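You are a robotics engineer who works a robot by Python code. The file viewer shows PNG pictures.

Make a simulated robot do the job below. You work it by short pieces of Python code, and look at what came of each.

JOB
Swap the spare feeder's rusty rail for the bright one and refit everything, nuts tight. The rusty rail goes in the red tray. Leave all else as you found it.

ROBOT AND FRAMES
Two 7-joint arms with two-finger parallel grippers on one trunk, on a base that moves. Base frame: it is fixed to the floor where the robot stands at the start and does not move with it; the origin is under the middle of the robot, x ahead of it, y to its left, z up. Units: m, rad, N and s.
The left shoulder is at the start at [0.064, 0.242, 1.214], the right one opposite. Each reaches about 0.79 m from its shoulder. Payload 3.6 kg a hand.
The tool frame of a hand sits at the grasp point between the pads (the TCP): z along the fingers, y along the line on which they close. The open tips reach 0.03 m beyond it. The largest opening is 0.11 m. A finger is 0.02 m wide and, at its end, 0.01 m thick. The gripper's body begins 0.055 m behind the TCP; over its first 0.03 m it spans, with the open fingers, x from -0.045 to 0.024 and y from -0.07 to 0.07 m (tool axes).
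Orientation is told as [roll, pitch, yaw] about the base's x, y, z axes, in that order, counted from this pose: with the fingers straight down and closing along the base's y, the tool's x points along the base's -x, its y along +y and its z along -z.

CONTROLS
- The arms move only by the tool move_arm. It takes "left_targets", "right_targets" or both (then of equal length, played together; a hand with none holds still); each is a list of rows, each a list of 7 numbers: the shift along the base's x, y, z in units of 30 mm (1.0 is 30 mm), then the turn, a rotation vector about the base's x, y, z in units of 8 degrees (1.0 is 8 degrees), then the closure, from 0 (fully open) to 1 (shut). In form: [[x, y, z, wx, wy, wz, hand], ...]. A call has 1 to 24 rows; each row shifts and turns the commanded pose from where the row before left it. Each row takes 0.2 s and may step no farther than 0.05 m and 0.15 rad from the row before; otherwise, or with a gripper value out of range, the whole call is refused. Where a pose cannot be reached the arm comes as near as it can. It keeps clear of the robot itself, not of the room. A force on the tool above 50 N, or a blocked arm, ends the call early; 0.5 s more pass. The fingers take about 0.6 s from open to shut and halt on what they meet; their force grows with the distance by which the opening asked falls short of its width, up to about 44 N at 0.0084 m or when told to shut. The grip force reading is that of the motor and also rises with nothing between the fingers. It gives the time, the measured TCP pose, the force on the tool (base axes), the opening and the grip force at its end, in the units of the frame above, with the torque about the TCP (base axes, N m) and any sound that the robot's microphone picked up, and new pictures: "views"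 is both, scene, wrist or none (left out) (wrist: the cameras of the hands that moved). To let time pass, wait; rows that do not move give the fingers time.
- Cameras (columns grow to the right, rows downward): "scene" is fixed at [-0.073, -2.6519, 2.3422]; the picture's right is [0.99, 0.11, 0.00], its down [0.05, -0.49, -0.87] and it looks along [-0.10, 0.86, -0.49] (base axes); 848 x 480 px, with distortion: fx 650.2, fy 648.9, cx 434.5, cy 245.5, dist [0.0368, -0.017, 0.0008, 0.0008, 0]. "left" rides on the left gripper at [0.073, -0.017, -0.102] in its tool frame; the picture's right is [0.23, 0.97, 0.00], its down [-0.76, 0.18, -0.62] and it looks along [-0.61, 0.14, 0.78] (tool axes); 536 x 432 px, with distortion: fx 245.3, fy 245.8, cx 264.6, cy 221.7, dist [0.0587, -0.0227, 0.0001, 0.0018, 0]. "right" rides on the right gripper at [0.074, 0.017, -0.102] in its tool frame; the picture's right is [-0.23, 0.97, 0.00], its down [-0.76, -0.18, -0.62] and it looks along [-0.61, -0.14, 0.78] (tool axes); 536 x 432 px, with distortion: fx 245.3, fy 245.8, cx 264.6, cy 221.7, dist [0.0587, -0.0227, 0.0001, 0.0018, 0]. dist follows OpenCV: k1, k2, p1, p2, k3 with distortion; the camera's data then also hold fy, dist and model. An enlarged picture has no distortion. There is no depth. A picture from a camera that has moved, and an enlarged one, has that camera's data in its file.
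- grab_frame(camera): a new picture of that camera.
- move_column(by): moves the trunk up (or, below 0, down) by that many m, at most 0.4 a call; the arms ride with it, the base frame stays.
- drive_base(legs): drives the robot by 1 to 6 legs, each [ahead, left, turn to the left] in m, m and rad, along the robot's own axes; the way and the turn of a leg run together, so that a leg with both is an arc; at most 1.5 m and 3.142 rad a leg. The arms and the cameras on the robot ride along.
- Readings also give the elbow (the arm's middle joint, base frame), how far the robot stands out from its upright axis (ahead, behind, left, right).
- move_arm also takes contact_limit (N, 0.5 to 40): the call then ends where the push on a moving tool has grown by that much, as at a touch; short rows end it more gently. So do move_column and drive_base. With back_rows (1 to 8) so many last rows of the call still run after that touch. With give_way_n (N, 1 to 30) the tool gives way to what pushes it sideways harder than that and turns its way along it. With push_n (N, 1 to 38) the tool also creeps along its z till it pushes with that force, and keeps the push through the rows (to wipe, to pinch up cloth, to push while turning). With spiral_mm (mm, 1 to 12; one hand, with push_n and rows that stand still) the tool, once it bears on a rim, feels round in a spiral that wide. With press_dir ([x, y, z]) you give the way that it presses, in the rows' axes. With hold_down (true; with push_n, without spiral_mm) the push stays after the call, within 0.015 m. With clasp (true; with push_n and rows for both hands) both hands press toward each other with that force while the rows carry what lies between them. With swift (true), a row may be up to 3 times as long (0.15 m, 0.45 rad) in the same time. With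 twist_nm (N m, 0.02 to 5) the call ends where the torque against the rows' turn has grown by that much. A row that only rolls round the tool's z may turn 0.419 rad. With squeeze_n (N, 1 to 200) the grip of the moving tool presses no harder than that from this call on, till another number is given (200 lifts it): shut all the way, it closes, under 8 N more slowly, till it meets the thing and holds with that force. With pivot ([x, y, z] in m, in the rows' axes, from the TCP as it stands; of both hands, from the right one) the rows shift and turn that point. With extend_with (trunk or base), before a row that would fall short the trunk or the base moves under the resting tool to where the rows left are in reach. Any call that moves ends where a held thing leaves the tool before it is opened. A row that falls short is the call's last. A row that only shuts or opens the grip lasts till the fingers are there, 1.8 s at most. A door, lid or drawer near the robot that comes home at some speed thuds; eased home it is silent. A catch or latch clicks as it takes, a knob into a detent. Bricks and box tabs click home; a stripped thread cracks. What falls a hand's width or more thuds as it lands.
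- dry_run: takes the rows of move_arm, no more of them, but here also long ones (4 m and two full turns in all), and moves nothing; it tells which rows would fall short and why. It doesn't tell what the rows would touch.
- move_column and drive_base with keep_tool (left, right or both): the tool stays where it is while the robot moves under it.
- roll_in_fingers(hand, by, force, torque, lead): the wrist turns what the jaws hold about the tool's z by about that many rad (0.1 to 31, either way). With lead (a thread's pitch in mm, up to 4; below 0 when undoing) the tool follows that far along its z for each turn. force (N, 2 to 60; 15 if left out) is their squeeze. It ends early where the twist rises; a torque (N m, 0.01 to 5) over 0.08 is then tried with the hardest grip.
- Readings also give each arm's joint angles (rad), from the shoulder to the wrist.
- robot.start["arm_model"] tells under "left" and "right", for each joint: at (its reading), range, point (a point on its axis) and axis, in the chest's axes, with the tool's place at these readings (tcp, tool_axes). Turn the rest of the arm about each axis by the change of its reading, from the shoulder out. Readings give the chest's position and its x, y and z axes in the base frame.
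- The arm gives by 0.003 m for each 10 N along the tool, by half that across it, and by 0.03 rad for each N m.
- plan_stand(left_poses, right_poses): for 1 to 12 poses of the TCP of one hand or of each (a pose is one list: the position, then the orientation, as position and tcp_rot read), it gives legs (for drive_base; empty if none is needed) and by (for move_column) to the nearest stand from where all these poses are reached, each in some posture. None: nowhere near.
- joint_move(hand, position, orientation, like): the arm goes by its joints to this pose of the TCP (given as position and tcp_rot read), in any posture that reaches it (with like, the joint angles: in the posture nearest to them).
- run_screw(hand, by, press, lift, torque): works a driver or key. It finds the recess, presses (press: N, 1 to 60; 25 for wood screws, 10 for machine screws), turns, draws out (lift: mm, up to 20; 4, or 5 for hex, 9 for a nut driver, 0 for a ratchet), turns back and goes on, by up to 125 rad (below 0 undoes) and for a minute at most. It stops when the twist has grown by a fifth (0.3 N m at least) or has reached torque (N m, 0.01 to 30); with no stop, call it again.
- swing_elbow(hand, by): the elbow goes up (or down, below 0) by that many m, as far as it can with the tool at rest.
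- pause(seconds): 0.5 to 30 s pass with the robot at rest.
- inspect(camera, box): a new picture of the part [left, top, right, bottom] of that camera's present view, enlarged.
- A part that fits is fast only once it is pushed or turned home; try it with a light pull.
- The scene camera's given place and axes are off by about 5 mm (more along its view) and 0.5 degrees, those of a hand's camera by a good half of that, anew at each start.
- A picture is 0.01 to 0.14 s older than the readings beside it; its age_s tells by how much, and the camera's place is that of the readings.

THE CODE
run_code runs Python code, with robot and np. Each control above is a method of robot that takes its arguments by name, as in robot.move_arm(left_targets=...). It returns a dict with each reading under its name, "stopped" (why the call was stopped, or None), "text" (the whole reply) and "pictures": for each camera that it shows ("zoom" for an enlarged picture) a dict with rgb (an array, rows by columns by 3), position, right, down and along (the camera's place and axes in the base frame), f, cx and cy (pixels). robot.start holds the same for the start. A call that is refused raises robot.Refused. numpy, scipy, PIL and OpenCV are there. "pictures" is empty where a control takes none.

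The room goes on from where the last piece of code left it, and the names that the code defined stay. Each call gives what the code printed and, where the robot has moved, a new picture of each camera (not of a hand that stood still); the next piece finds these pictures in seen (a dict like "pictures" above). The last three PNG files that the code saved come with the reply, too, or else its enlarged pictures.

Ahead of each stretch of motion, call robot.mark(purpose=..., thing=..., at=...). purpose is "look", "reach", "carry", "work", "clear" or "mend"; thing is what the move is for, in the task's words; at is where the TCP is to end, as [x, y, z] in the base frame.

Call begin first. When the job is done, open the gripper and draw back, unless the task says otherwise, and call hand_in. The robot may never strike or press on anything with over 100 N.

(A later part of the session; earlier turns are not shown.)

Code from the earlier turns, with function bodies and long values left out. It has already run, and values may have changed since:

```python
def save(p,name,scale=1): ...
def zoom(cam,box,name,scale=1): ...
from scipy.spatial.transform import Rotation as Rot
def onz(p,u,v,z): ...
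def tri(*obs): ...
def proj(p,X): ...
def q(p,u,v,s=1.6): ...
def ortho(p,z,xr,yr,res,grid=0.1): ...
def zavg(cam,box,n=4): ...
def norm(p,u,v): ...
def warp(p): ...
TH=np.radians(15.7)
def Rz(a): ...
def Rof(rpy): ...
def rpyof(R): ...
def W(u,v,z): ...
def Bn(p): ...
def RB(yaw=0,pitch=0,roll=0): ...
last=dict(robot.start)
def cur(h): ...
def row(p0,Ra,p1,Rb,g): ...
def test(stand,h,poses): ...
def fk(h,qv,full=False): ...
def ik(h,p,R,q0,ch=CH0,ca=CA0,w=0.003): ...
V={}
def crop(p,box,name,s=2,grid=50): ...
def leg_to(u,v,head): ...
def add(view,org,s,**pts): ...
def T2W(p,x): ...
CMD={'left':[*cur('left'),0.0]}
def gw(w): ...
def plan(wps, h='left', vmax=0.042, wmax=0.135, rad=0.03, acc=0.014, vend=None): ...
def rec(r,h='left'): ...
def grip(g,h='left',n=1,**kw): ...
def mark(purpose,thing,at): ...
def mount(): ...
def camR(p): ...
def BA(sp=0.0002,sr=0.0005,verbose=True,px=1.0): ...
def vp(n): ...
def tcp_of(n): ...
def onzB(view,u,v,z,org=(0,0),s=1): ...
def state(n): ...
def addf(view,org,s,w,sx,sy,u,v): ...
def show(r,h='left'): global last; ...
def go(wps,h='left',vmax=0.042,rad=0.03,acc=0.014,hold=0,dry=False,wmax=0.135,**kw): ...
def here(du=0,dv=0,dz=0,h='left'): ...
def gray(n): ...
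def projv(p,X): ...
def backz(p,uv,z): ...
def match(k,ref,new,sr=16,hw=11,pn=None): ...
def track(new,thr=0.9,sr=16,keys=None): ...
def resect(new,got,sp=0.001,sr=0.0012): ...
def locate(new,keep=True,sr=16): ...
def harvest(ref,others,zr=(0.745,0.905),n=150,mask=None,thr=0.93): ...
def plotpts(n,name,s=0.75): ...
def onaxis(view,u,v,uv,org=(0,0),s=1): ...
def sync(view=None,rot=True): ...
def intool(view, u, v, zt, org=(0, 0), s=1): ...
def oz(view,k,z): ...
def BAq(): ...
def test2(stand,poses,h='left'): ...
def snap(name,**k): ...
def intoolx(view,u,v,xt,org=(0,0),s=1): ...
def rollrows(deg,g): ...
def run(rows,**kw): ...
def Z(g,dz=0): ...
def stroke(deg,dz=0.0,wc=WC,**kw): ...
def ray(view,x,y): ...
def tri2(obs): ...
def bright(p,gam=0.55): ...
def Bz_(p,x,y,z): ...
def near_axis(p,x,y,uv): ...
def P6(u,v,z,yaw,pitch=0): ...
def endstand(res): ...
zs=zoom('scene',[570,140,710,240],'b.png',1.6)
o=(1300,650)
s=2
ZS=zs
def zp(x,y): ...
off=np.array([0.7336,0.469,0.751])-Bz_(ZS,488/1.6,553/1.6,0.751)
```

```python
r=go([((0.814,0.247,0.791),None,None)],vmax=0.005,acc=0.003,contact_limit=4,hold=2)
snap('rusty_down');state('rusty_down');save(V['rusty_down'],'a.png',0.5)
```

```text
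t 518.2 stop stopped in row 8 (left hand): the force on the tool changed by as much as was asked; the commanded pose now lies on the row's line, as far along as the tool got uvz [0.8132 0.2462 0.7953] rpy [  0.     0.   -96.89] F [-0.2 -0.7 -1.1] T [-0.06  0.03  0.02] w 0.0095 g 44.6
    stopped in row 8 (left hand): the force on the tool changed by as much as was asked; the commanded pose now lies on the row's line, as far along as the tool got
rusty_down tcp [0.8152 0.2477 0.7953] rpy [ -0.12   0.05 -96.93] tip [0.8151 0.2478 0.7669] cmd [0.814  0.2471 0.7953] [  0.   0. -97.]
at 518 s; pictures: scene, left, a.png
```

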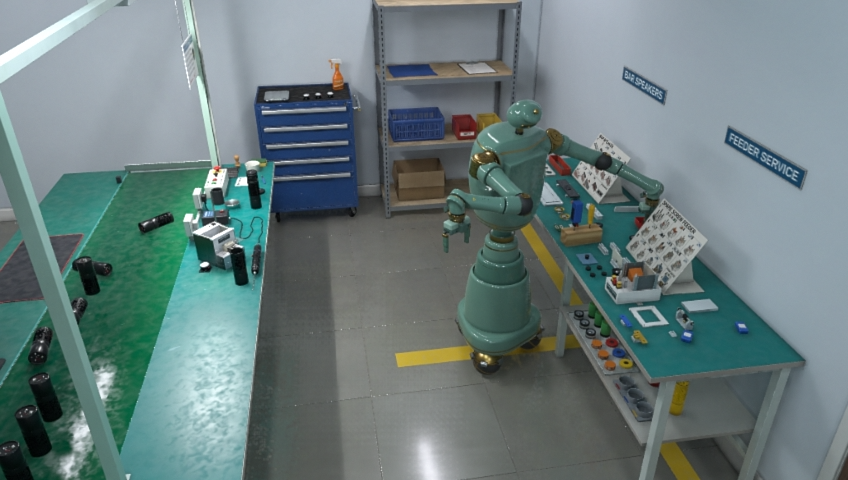

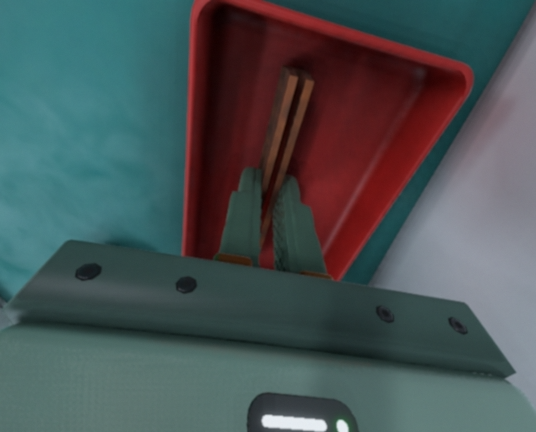

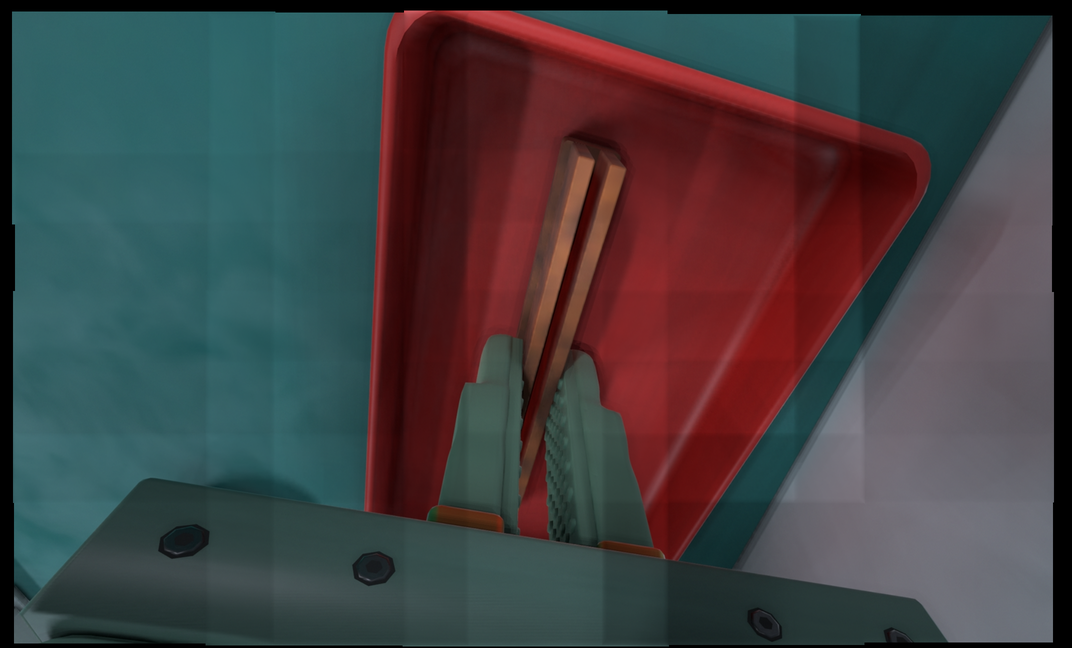

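```python
mark('clear','rusty rail',(0.812,0.25,0.85))
grip(gw(0.028),n=2)
mark('reach','bright rail',(0.792,0.466,0.792))
r=go([((0.813,0.2475,0.845),None,None),((0.795,0.40,0.87),RB(-30),None),((0.792,0.466,0.835),RB(-10.5),None)],vmax=0.035,rad=0.03,hold=3)
print(Bn(np.array(last['left_elbow'])),last['left_joint angles'])
snap('t3');state('t3');save(V['t3'],'a.png',0.6);crop(V['t3'],(700,150,1500,1100),'b.png',1.2,100)
```

```text
t 518.9 stop None uvz [0.8136 0.2484 0.7962] rpy [ -0.11   0.11 -96.89] F [-0.  -0.4 -0.4] T [0.   0.01 0.02] w 0.0279 g 0.0
t 522.6 stop None uvz [0.7924 0.466  0.8356] rpy [ -0.06   0.   -10.37] F [-0.4 -0.3  0.6] T [0.   0.   0.03] w 0.0279 g 0.1
[0.5634 0.5325 1.1922] [0.564, 1.56, -1.194, 1.087, 2.26, -1.072, 0.494]
t3 tcp [0.7914 0.4659 0.8359] rpy [ -0.06   0.03 -10.34] tip [0.7914 0.4658 0.8075] cmd [0.792 0.466 0.835] [  0.    0.  -10.5]
at 523 s; pictures: scene, left, a.png, b.png
```

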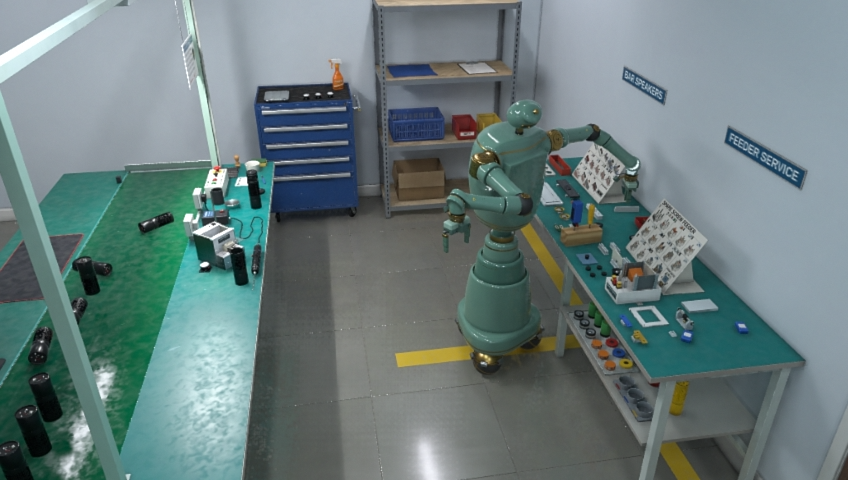

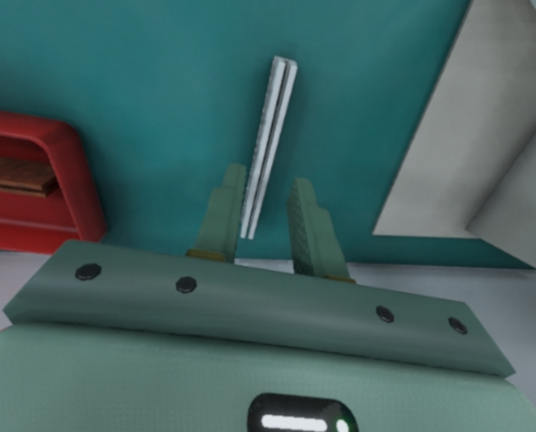

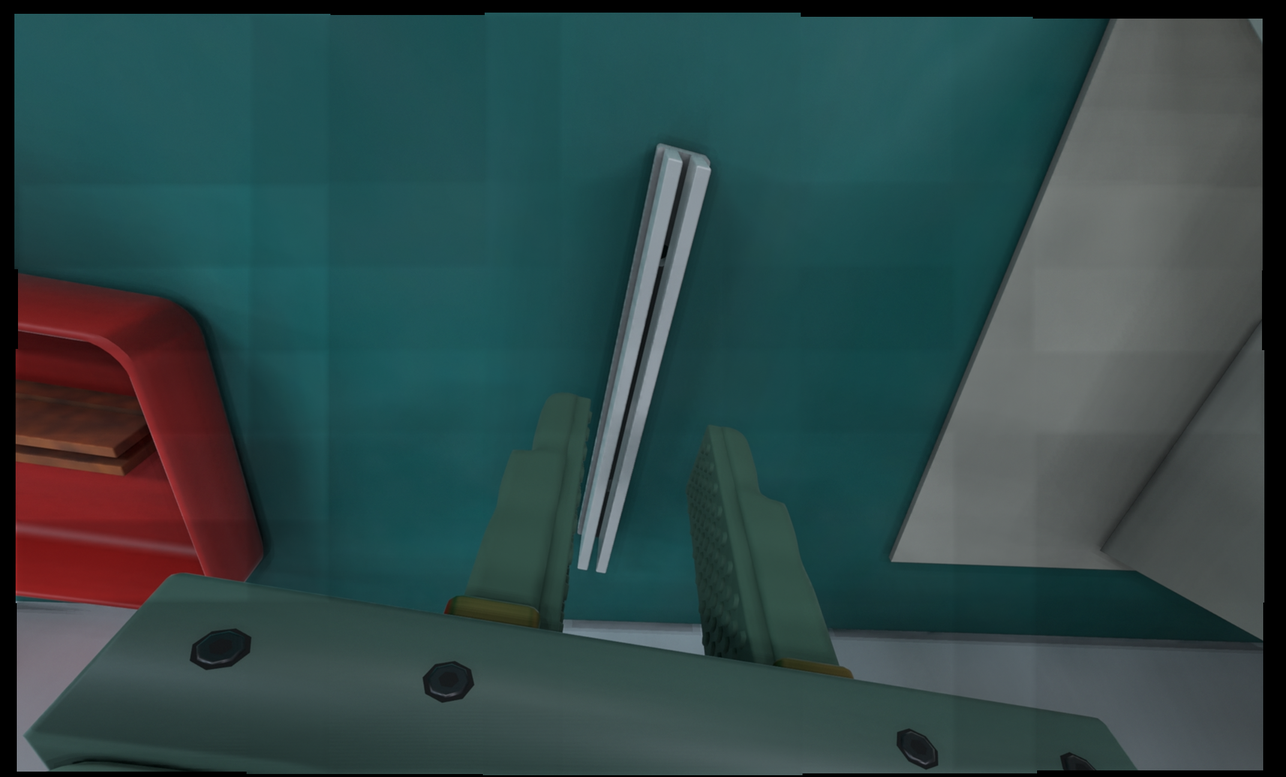

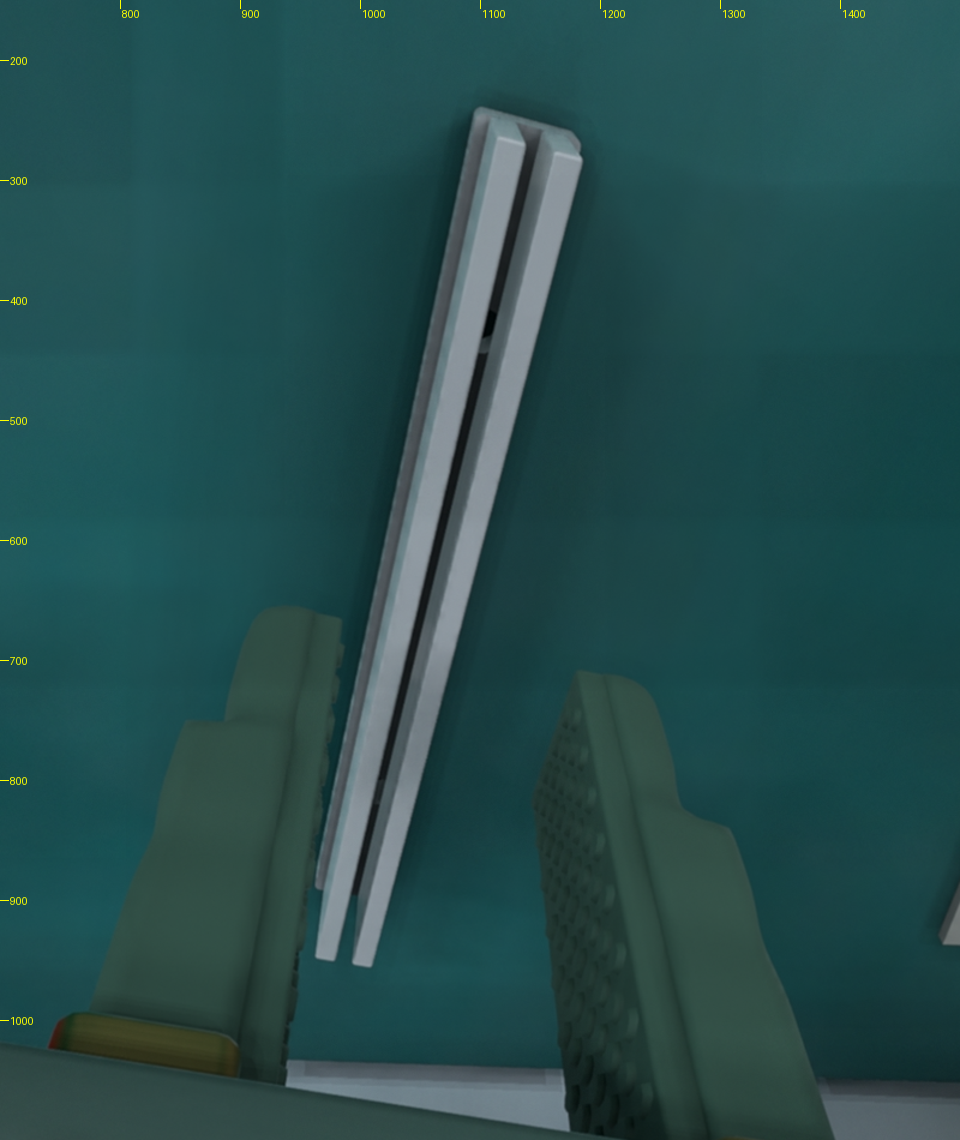

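```python
o=(700,150);s=1.2
c={k:onzB('t3',x,y,0.781,o,s) for k,(x,y) in dict(FR=(496,136),FL=(582,157),RR=(316,959),RL=(372,967)).items()};print(c)
F_=(c['FR']+c['FL'])/2;R_=(c['RR']+c['RL'])/2;ax=(R_-F_)/np.linalg.norm(R_-F_);print('len',np.linalg.norm(R_-F_),'yaw',np.degrees(np.arctan2(ax[1],ax[0])),'F',F_)
for h in (0.756,0.758,0.760):
    print(h,[round(float((onzB('t3',x,y,h,o,s)-F_)@ax),4) for x,y in ((492,311),(483,353),(382,780),(376,803),(357,893),(528,124))])
print('foot',onzB('t3',477,106,0.751,o,s),onzB('t3',579,133,0.751,o,s))
z1=robot.inspect(camera='left',box=[245,50,315,106])['pictures']['zoom'];save(bright(z1,0.7),'a.png',1.6)
z2=robot.inspect(camera='left',box=[220,190,290,246])['pictures']['zoom'];save(bright(z2,0.7),'b.png',1.6)
crop(bright(V['rail_up'],0.7),(1020,230,1320,580),'c.png',3,50)
```

```text
{'FR': array([0.7326, 0.4686, 0.781 ]), 'FL': array([0.7341, 0.4785, 0.781 ]), 'RR': array([0.8582, 0.447 , 0.781 ]), 'RL': array([0.8596, 0.457 , 0.781 ])}
len 0.1273671527471676 yaw -9.745835938354684 F [0.7333 0.4736 0.781 ]
0.756 [0.0229, 0.0286, 0.104, 0.1092, 0.1312, 0.0002]
0.758 [0.0225, 0.0281, 0.1027, 0.1079, 0.1296, 0.0001]
0.76 [0.0221, 0.0276, 0.1014, 0.1065, 0.128, -0.0001]
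foot [0.7324 0.4672 0.751 ] [0.7348 0.4811 0.751 ]
at 523 s; pictures: a.png, b.png, c.png
```

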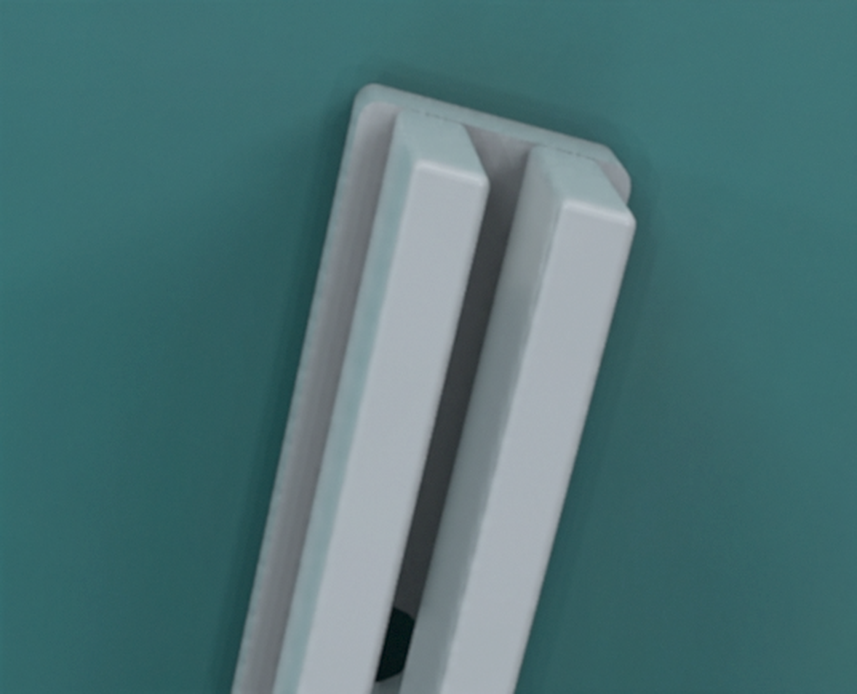

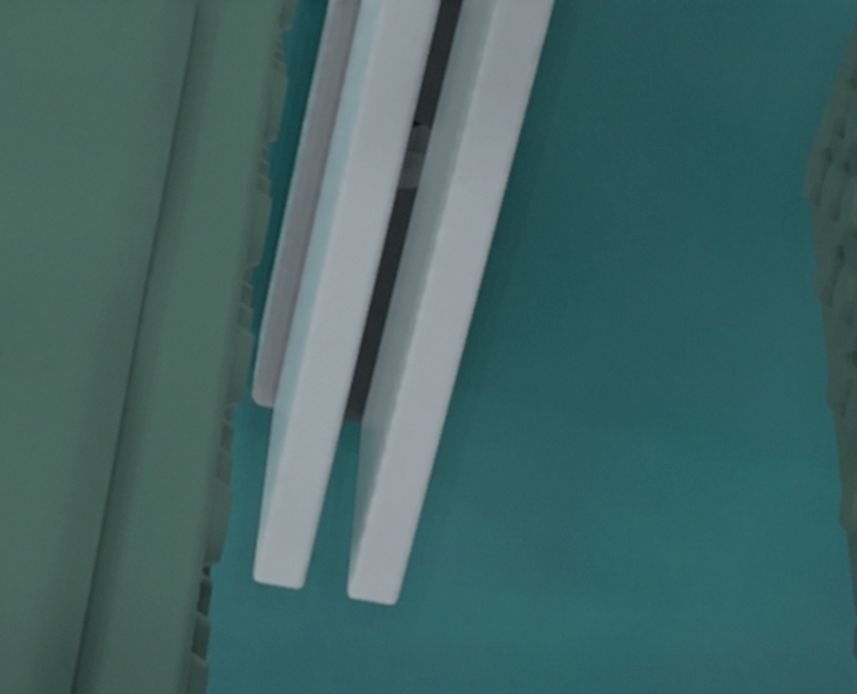

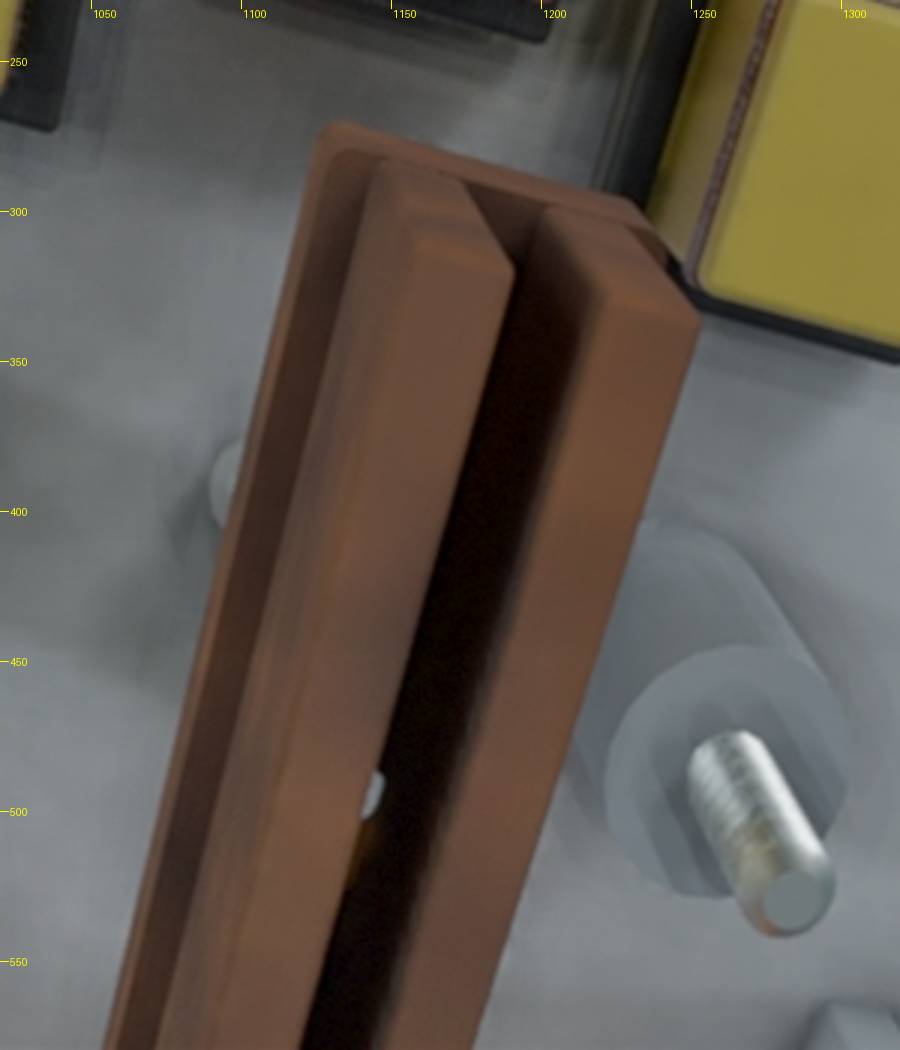

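```python
c={k:onzB('t3',x,y,0.7787,o,s) for k,(x,y) in dict(FR=(496,136),FL=(582,157),RR=(316,959),RL=(372,967)).items()}
F_=(c['FR']+c['FL'])/2;R_=(c['RR']+c['RL'])/2;ax=(R_-F_)/np.linalg.norm(R_-F_);yw=np.degrees(np.arctan2(ax[1],ax[0]))
tg=F_+0.0597*ax;tg[2]=0.7922;print(np.linalg.norm(R_-F_),yw,tg)
d=tg-Bn(tcp_of('t3')[0]);print(d)
tgt=here(d[0],d[1],0);tgt[2]=0.792
r=go([((tgt[0],tgt[1],0.82),RB(yw-0.1),None),(tuple(tgt),None,None)],vmax=0.01,acc=0.005,rad=0.01,hold=3)
snap('t4',box=(200,30,380,280));state('t4')
def front_in_tool(view,pts,org,s,zt): return [intool(view,x,y,zt,org,s).round(4) for x,y in pts]
crop(V['t4'],(200,80,560,440),'a.png',2.5,50);crop(V['rail_grip'],(1000,200,1360,560),'b.png',2.5,50)
```

```text
0.12924732624941065 -9.745835938354737 [0.7924 0.4636 0.7922]
[ 0.001  -0.0022 -0.0437]
t 524.5 stop None uvz [0.7917 0.4643 0.7933] rpy [-0.   -0.06 -9.97] F [-0.9  0.2 -0.2] T [ 0.01 -0.    0.01] w 0.0279 g 0.0
t4 tcp [0.7924 0.4648 0.7921] rpy [-0.08  0.01 -9.9 ] tip [0.7924 0.4647 0.7637] cmd [0.793  0.4638 0.792 ] [ 0.    0.   -9.85]
at 525 s; pictures: scene, left, a.png, b.png
```

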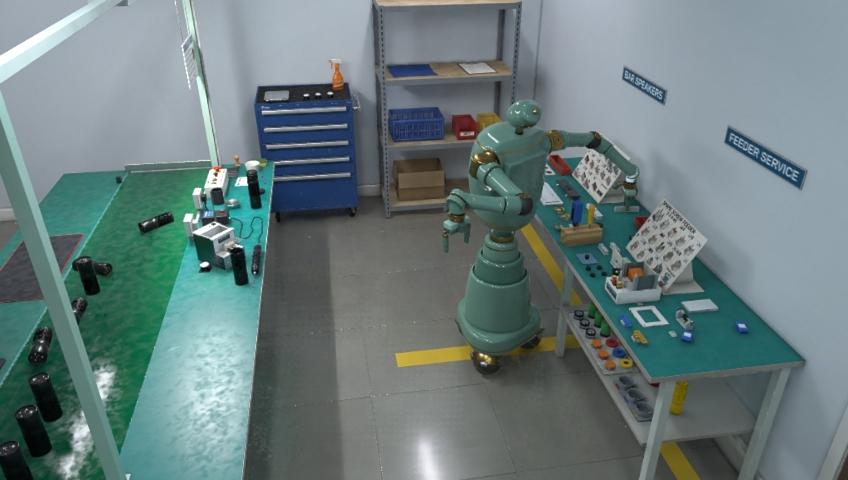

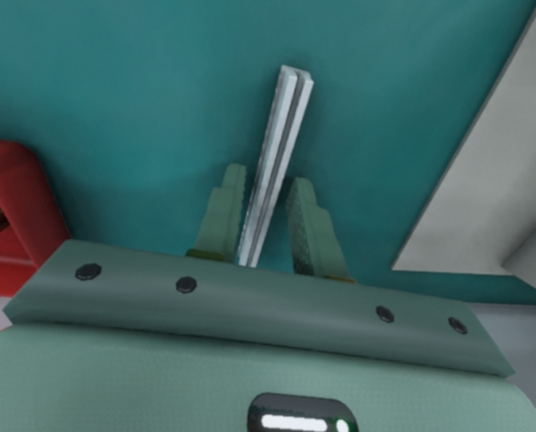

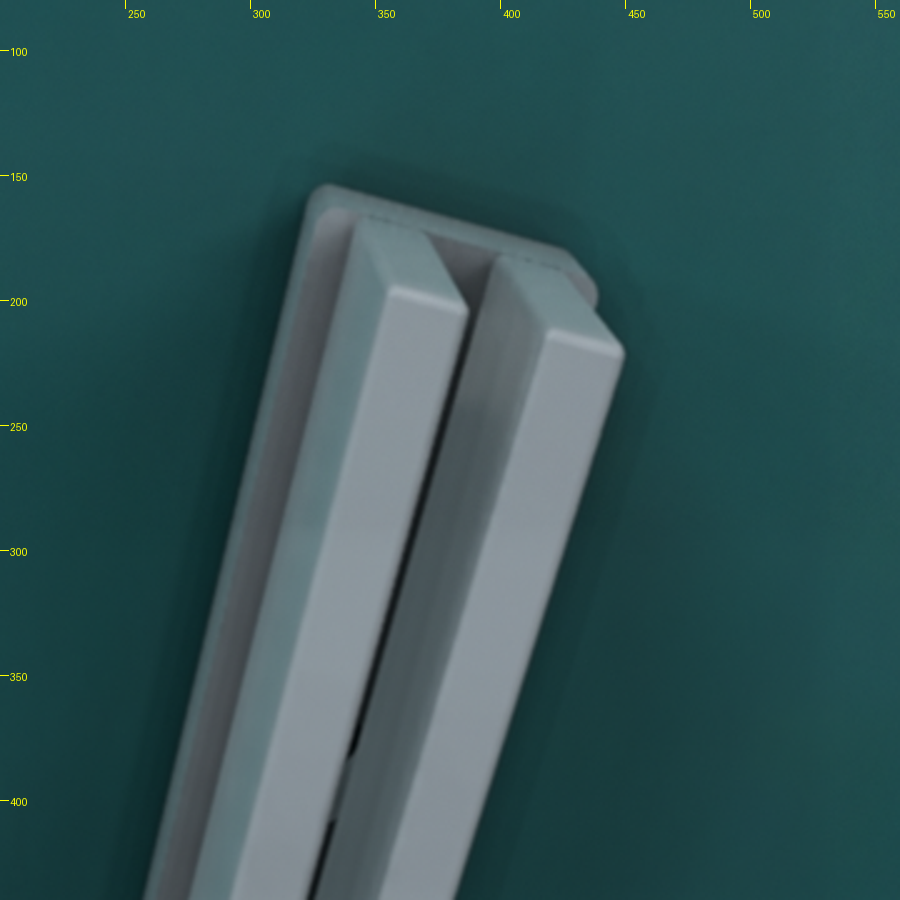

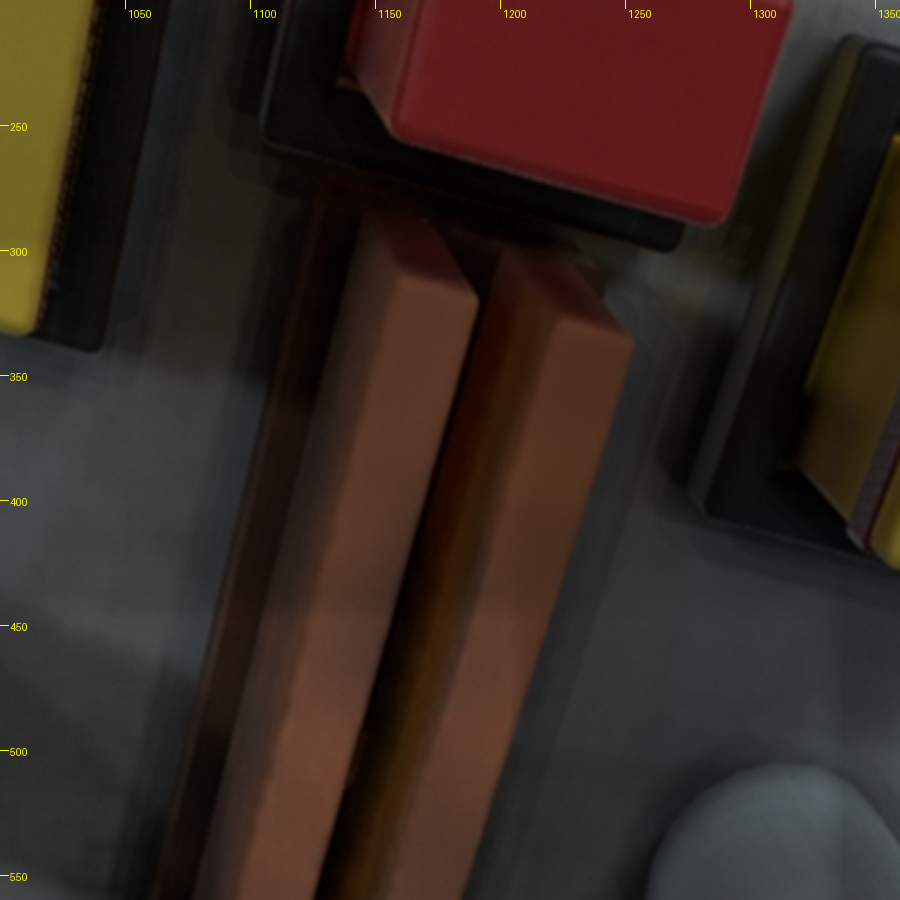

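```python
grip(1.0,n=2,squeeze_n=200)
snap('brail_grip',box=(200,30,380,280))
mark('carry','bright rail',(0.453,-0.318,0.8515))
h0=here()
r=go([((h0[0]-0.002,h0[1]-0.002,0.87),None,None),((0.68,0.36,1.05),RB(-25),None),((0.455,0.125,1.075),RB(-49),None)],vmax=0.04,rad=0.06)
print(Bn(np.array(last['left_elbow'])),last['left_joint angles'],last['stands out'])
snap('t5');crop(V['t5'],(1000,200,1360,560),'a.png',2.5,50);crop(bright(V['rail_up'],0.7),(1000,200,1360,560),'b.png',2.5,50)
```

```text
t 525.3 stop None uvz [0.7918 0.4639 0.793 ] rpy [-0.   -0.06 -9.97] F [-0.5 -0.5  0.7] T [0.01 0.15 0.05] w 0.01 g 44.6
t 529.7 stop None uvz [0.4532 0.1242 1.0749] rpy [  0.06   0.11 -48.99] F [ 0.3  0.6 -1.9] T [0.01 0.05 0.02] w 0.01 g 44.0
[0.5484 0.3711 1.3889] [-0.49, 2.344, 0.613, 2.264, 2.342, -1.276, 1.546] [0.437, 0.285, 0.529, 0.626]
at 530 s; pictures: scene, left, a.png, b.png
```

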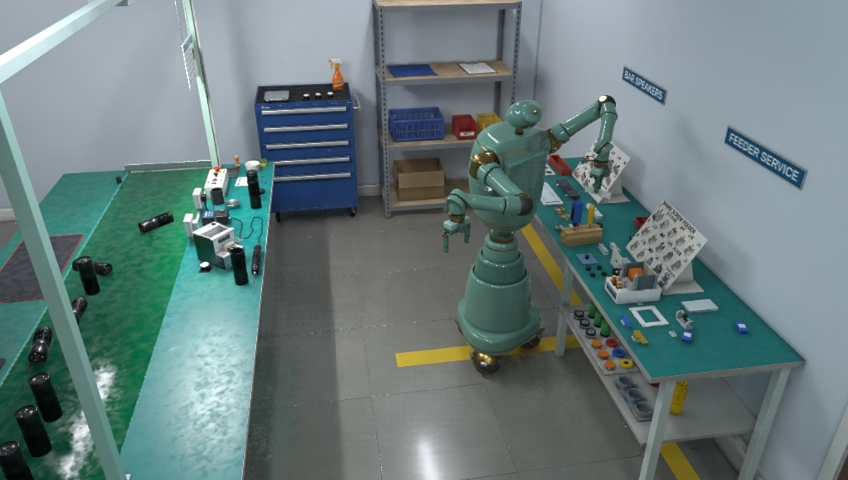

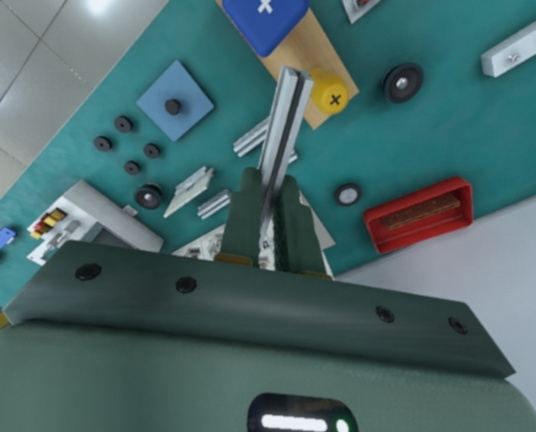

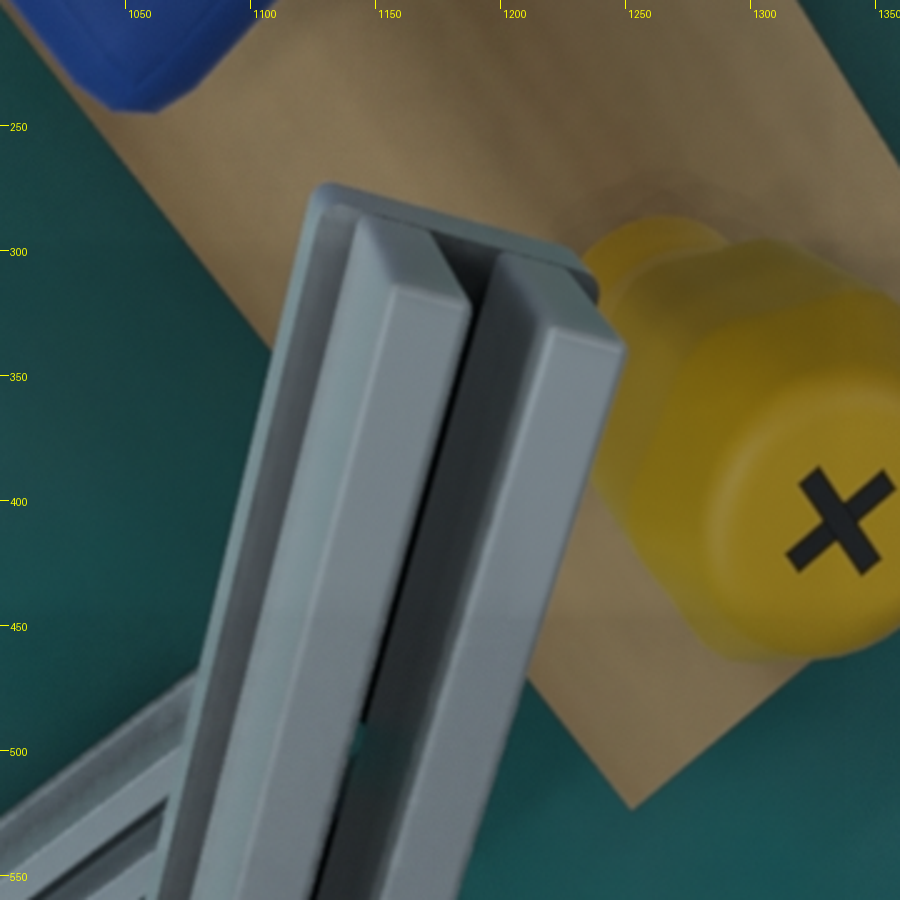

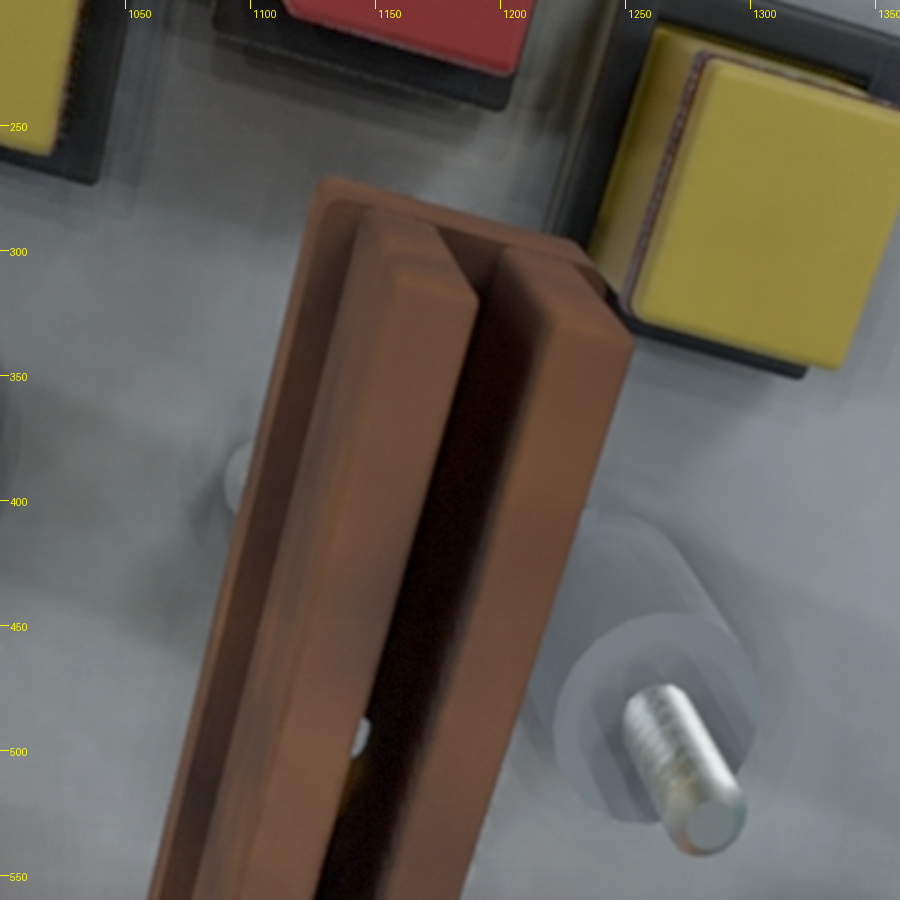

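```python
lg=leg_to(0.063,-0.48,TH+np.radians(-8));print(lg)
r=robot.drive_base(legs=[lg]);show(r);rec(r);sync();CMD['left'][2]=1.0
x,y,h=last['robot x, y, heading'];print(Bn(np.array([x,y,0])),np.degrees(h-TH),Bn(np.array(last['left_elbow'])))
snap('t6');locate('t6',sr=24)
def dry(poses):
    p,R=CMD['left'][:2];rows=[]
    for (u,v,z,yaw) in poses:
        p1,R1=W(u,v,z),RB(yaw);rows.append(row(p,R,p1,R1,1));p,R=p1,R1
    return robot.dry_run(left_targets=rows)['text']
print(dry([(0.453,-0.318,0.92,0.4),(0.453,-0.318,0.85,0.4),(0.453,-0.318,0.92,0.4),(0.355,-0.5185,0.85,0.3),(0.355,-0.5185,0.785,0.3),(0.42,-0.318,0.89,0.3),(0.344,-0.63,0.85,0.3),(0.344,-0.63,0.795,0.3),(0.40,-0.318,0.89,0.3),(0.415,-0.094,0.785,-40),(0.42,-0.346,0.89,10),(0.42,-0.346,0.89,-97),(0.36,-0.094,0.785,-90),(0.42,-0.29,0.89,-82),(0.42,-0.29,0.89,-189),(0.50,-0.083,0.835,-89),(0.449,-0.317,0.97,-89),(0.59,-0.557,0.81,-89),(0.47,-0.545,0.78,0)]))
```

```text
[0.4459332641532848, -0.6748008982652688, 0.8613903524035633]
t 535.2 stop None uvz [ 0.4702 -0.2903  1.0756] rpy [0.   0.11 0.97] F [-0.5 -0.5 -1.5] T [0.   0.01 0.  ] w 0.01 g 44.4
    cut short: leg 1
[ 0.0699 -0.4786  0.    ] -7.563999309142311 [ 0.3443 -0.0593  1.3915]
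t6 n 52 / 56 rms 0.6 corr [ 0.6  0.6 -0.4 -0.1  0.2  0.1]
t6 tcp [ 0.4707 -0.2913  1.0756] rpy [0.02 0.13 0.91] tip [ 0.4706 -0.2913  1.0472] cmd [ 0.4701 -0.291   1.0758] [0.01 0.12 0.94]
left hand would fall short: row 2, 4, 5, 6, 7, 8, 9, 18, 19 (row 2: joint 1, 2 at its end (1 is at the shoulder); short by 0.013 m and 0.0 rad; another posture of the arm reaches the last pose; with extend_with the robot looks for a place from which the rows are in reach)
at 535 s; pictures: scene, right, left, 1550_zoom.png, 1551_zoom.png, 1552_zoom.png
```

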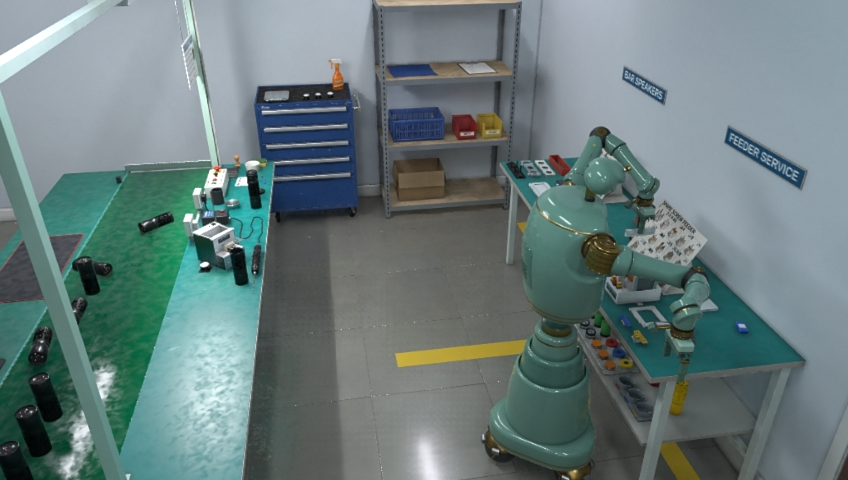

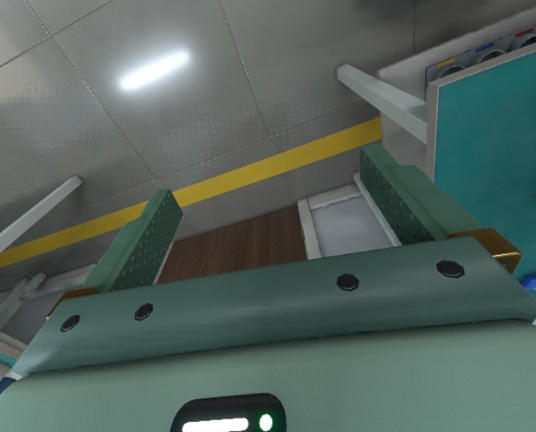

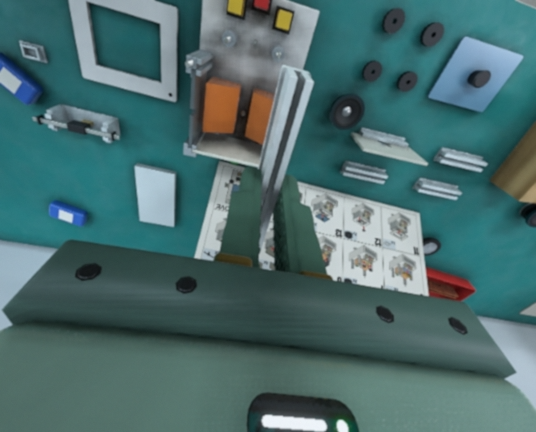

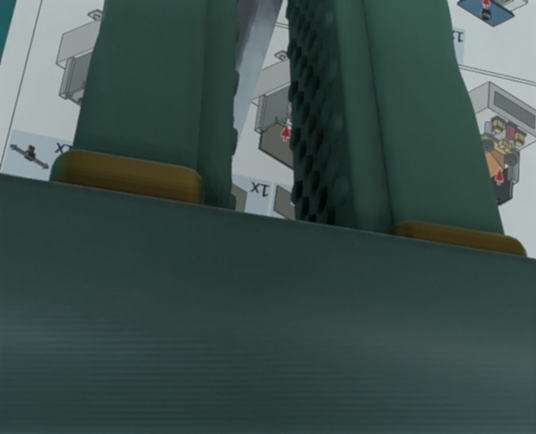

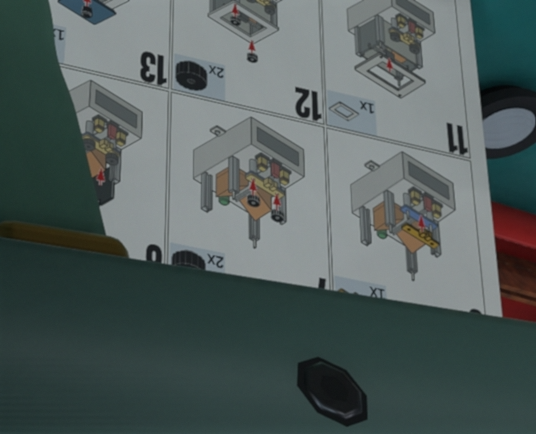

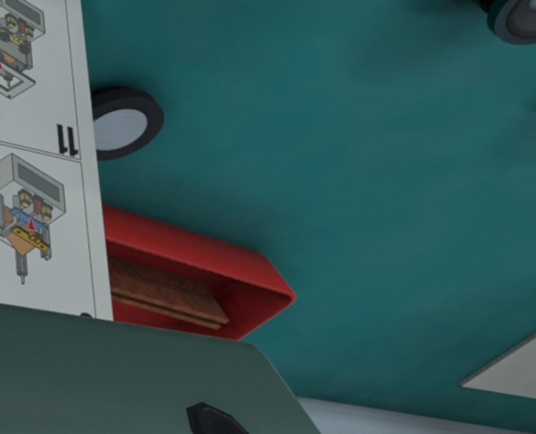

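```python
AM=robot.start['arm_model']['left']
def fk(q,full=False):
    T=np.eye(4);pts=[]
    for i in range(7):
        a=np.array(AM['axis'][i]);a/=np.linalg.norm(a);p=np.array(AM['point'][i])
        pts.append((T@np.r_[p,1])[:3])
        Rr=Rot.from_rotvec(a*(q[i]-AM['at'][i])).as_matrix();M=np.eye(4);M[:3,:3]=Rr;M[:3,3]=p-Rr@p;T=T@M
    C=np.array(last['chest axes']).T;c=np.array(last['chest position'])
    P=c+C@(T@np.r_[AM['tcp'],1])[:3];Rt=C@T[:3,:3]@np.array(AM['tool_axes']).T
    return (P,Rt,[c+C@x for x in pts]) if full else (P,Rt)
q0=np.array(last['left_joint angles']);print(Bn(fk(q0)[0]),Bn(cur('left')[0]))
qa=np.array([1.138, 0.958, -1.34, 2.218, 1.803, -1.916, 1.988]);qb=np.array([1.625,1.044,-1.293,2.299,2.464,-2.192,2.178])
q1=0.35*qa+0.65*qb
for t in np.linspace(0,1,11):
    P,Rt,pts=fk(q0+(q1-q0)*t,True)
    ends=[Bn(P+Rt@[x,0,0.041]) for x in (0.06,-0.07)]
    print(round(t,1),Bn(P),np.degrees(rpyof(Rz(-TH)@Rt)).round(0),'elbow',Bn(pts[3]).round(2),'rail ends',np.round(ends,3).tolist())
crop(bright(V['t6'],0.7),(850,60,1150,560),'a.png',2.4,50)
```

```text
[ 0.4698 -0.2902  1.0766] [ 0.4702 -0.2903  1.0756]
0.0 [ 0.4698 -0.2902  1.0766] [0. 0. 1.] elbow [ 0.35 -0.06  1.39] rail ends [[0.41, -0.291, 1.036], [0.54, -0.289, 1.035]]
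0.1 [ 0.4769 -0.2307  1.0896] [ 1. -2. 11.] elbow [ 0.3  -0.02  1.39] rail ends [[0.42, -0.242, 1.046], [0.547, -0.216, 1.052]]
0.2 [ 0.4719 -0.1854  1.0918] [-1. -3. 20.] elbow [0.26 0.01 1.36] rail ends [[0.418, -0.206, 1.048], [0.539, -0.161, 1.054]]
0.3 [ 0.462  -0.1579  1.083 ] [-3. -1. 27.] elbow [0.24 0.03 1.33] rail ends [[0.41, -0.187, 1.041], [0.526, -0.128, 1.043]]
0.4 [ 0.4532 -0.149   1.0667] [-6.  2. 31.] elbow [0.22 0.05 1.29] rail ends [[0.403, -0.184, 1.028], [0.514, -0.118, 1.024]]
0.5 [ 0.4485 -0.1573  1.0478] [-8.  5. 31.] elbow [0.22 0.06 1.25] rail ends [[0.397, -0.195, 1.013], [0.508, -0.128, 1.001]]
0.6 [ 0.4485 -0.1791  1.0313] [-9.  7. 28.] elbow [0.24 0.05 1.21] rail ends [[0.395, -0.216, 0.999], [0.508, -0.154, 0.982]]
0.7 [ 0.4517 -0.2095  1.0202] [-10.   9.  24.] elbow [0.27 0.04 1.18] rail ends [[0.395, -0.242, 0.989], [0.513, -0.191, 0.97]]
0.8 [ 0.4567 -0.243   1.0156] [-9.  8. 17.] elbow [0.31 0.03 1.17] rail ends [[0.397, -0.268, 0.983], [0.52, -0.23, 0.966]]
0.9 [ 0.4626 -0.2746  1.017 ] [-6.  5. 10.] elbow [0.35 0.   1.16] rail ends [[0.401, -0.289, 0.981], [0.529, -0.268, 0.97]]
1.0 [ 0.4699 -0.3005  1.0234] [-0.  0.  2.] elbow [ 0.38 -0.03  1.18] rail ends [[0.41, -0.302, 0.983], [0.54, -0.298, 0.982]]
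at 535 s; pictures: a.png
```

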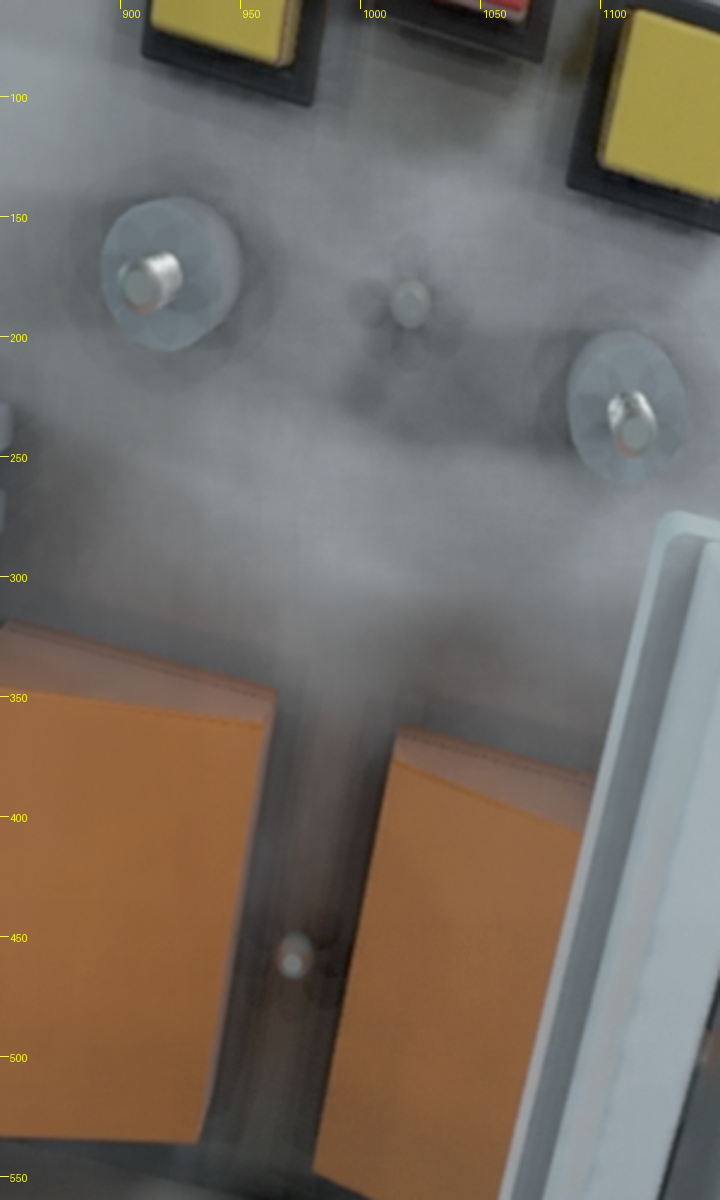

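```python
for h in (0.8165,0.8185): print('pins',onzB('t6',409,303,h,(850,60),2.4),onzB('t6',292,963,h,(850,60),2.4))
mark('carry','bright rail',(0.4528,-0.3182,0.8515))
tp=P6(0.4528,-0.3182,0.99,0.45)
r=robot.joint_move(hand='left',position=tp[:3],orientation=tp[3:],like=[float(x) for x in 0.55*qa+0.45*qb]);show(r);rec(r)
print(last['left_joint angles'])
CMD['left']=[W(0.4528,-0.3182,0.99),RB(0.45),1.0]
snap('t7');locate('t7',sr=24);crop(V['t7'],(600,0,1600,1100),'a.png',1.0,100)
print(dry([(0.453,-0.318,0.92,0.4),(0.453,-0.318,0.85,0.4),(0.453,-0.318,0.92,0.4),(0.355,-0.5185,0.85,0.3),(0.355,-0.5185,0.785,0.3),(0.42,-0.318,0.89,0.3),(0.344,-0.63,0.85,0.3),(0.344,-0.63,0.795,0.3),(0.40,-0.318,0.89,0.3),(0.415,-0.094,0.785,-40),(0.42,-0.346,0.89,10),(0.42,-0.346,0.89,-97),(0.36,-0.094,0.785,-90),(0.42,-0.29,0.89,-82),(0.42,-0.29,0.89,-189),(0.50,-0.083,0.835,-89),(0.449,-0.317,0.97,-89),(0.59,-0.557,0.81,-89),(0.47,-0.545,0.78,0)]))
```

```text
pins [ 0.4187 -0.3186  0.8165] [ 0.499  -0.318   0.8165]
pins [ 0.4186 -0.3186  0.8185] [ 0.4984 -0.318   0.8185]
Traceback (most recent call last):
  File "code112", line 4, in <module>
    r=robot.joint_move(hand='left',position=tp[:3],orientation=tp[3:],like=[float(x) for x in 0.55*qa+0.45*qb]);show(r);rec(r)
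Refused: it found no way there; nothing moved
at 535 s; pictures: scene
```

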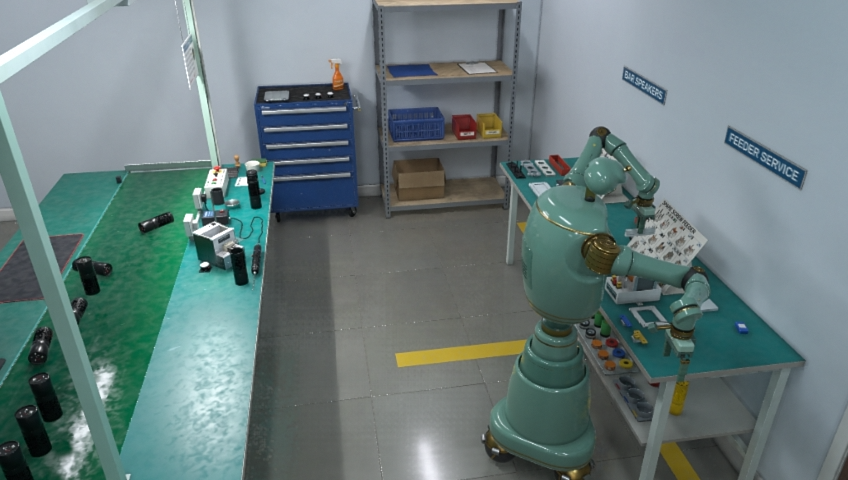

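```python
from scipy.optimize import least_squares
def ik(P,Rt,like,w=0.02):
    def f(q):
        p,R=fk(q);return np.r_[(p-P)*10,Rot.from_matrix(R@Rt.T).as_rotvec(),w*(q-like)]
    lo,hi=np.array(AM['range']).T
    return least_squares(f,np.clip(like,lo+1e-3,hi-1e-3),bounds=(lo,hi)).x
done=False
for (u_,v_,z_) in [(0.4528,-0.3182,1.03),(0.4528,-0.3182,1.07)]:
    qq=ik(W(u_,v_,z_),RB(0.45),0.3*qa+0.7*qb);print(qq.round(2))
    tp=P6(u_,v_,z_,0.45)
    try:
        r=robot.joint_move(hand='left',position=tp[:3],orientation=tp[3:],like=[float(x) for x in qq]);show(r);rec(r);done=True;break
    except robot.Refused as e: print(z_,e)
if done:
    CMD['left']=[W(u_,v_,z_),RB(0.45),1.0];print(last['left_joint angles'])
```

```text
[ 1.49  0.97 -1.33  2.33  2.26 -2.1   2.2 ]
1.03 it found no way there; nothing moved
[ 1.63  0.96 -1.33  2.31  2.42 -2.15  2.24]
1.07 it found no way there; nothing moved
at 535 s; pictures: scene
```

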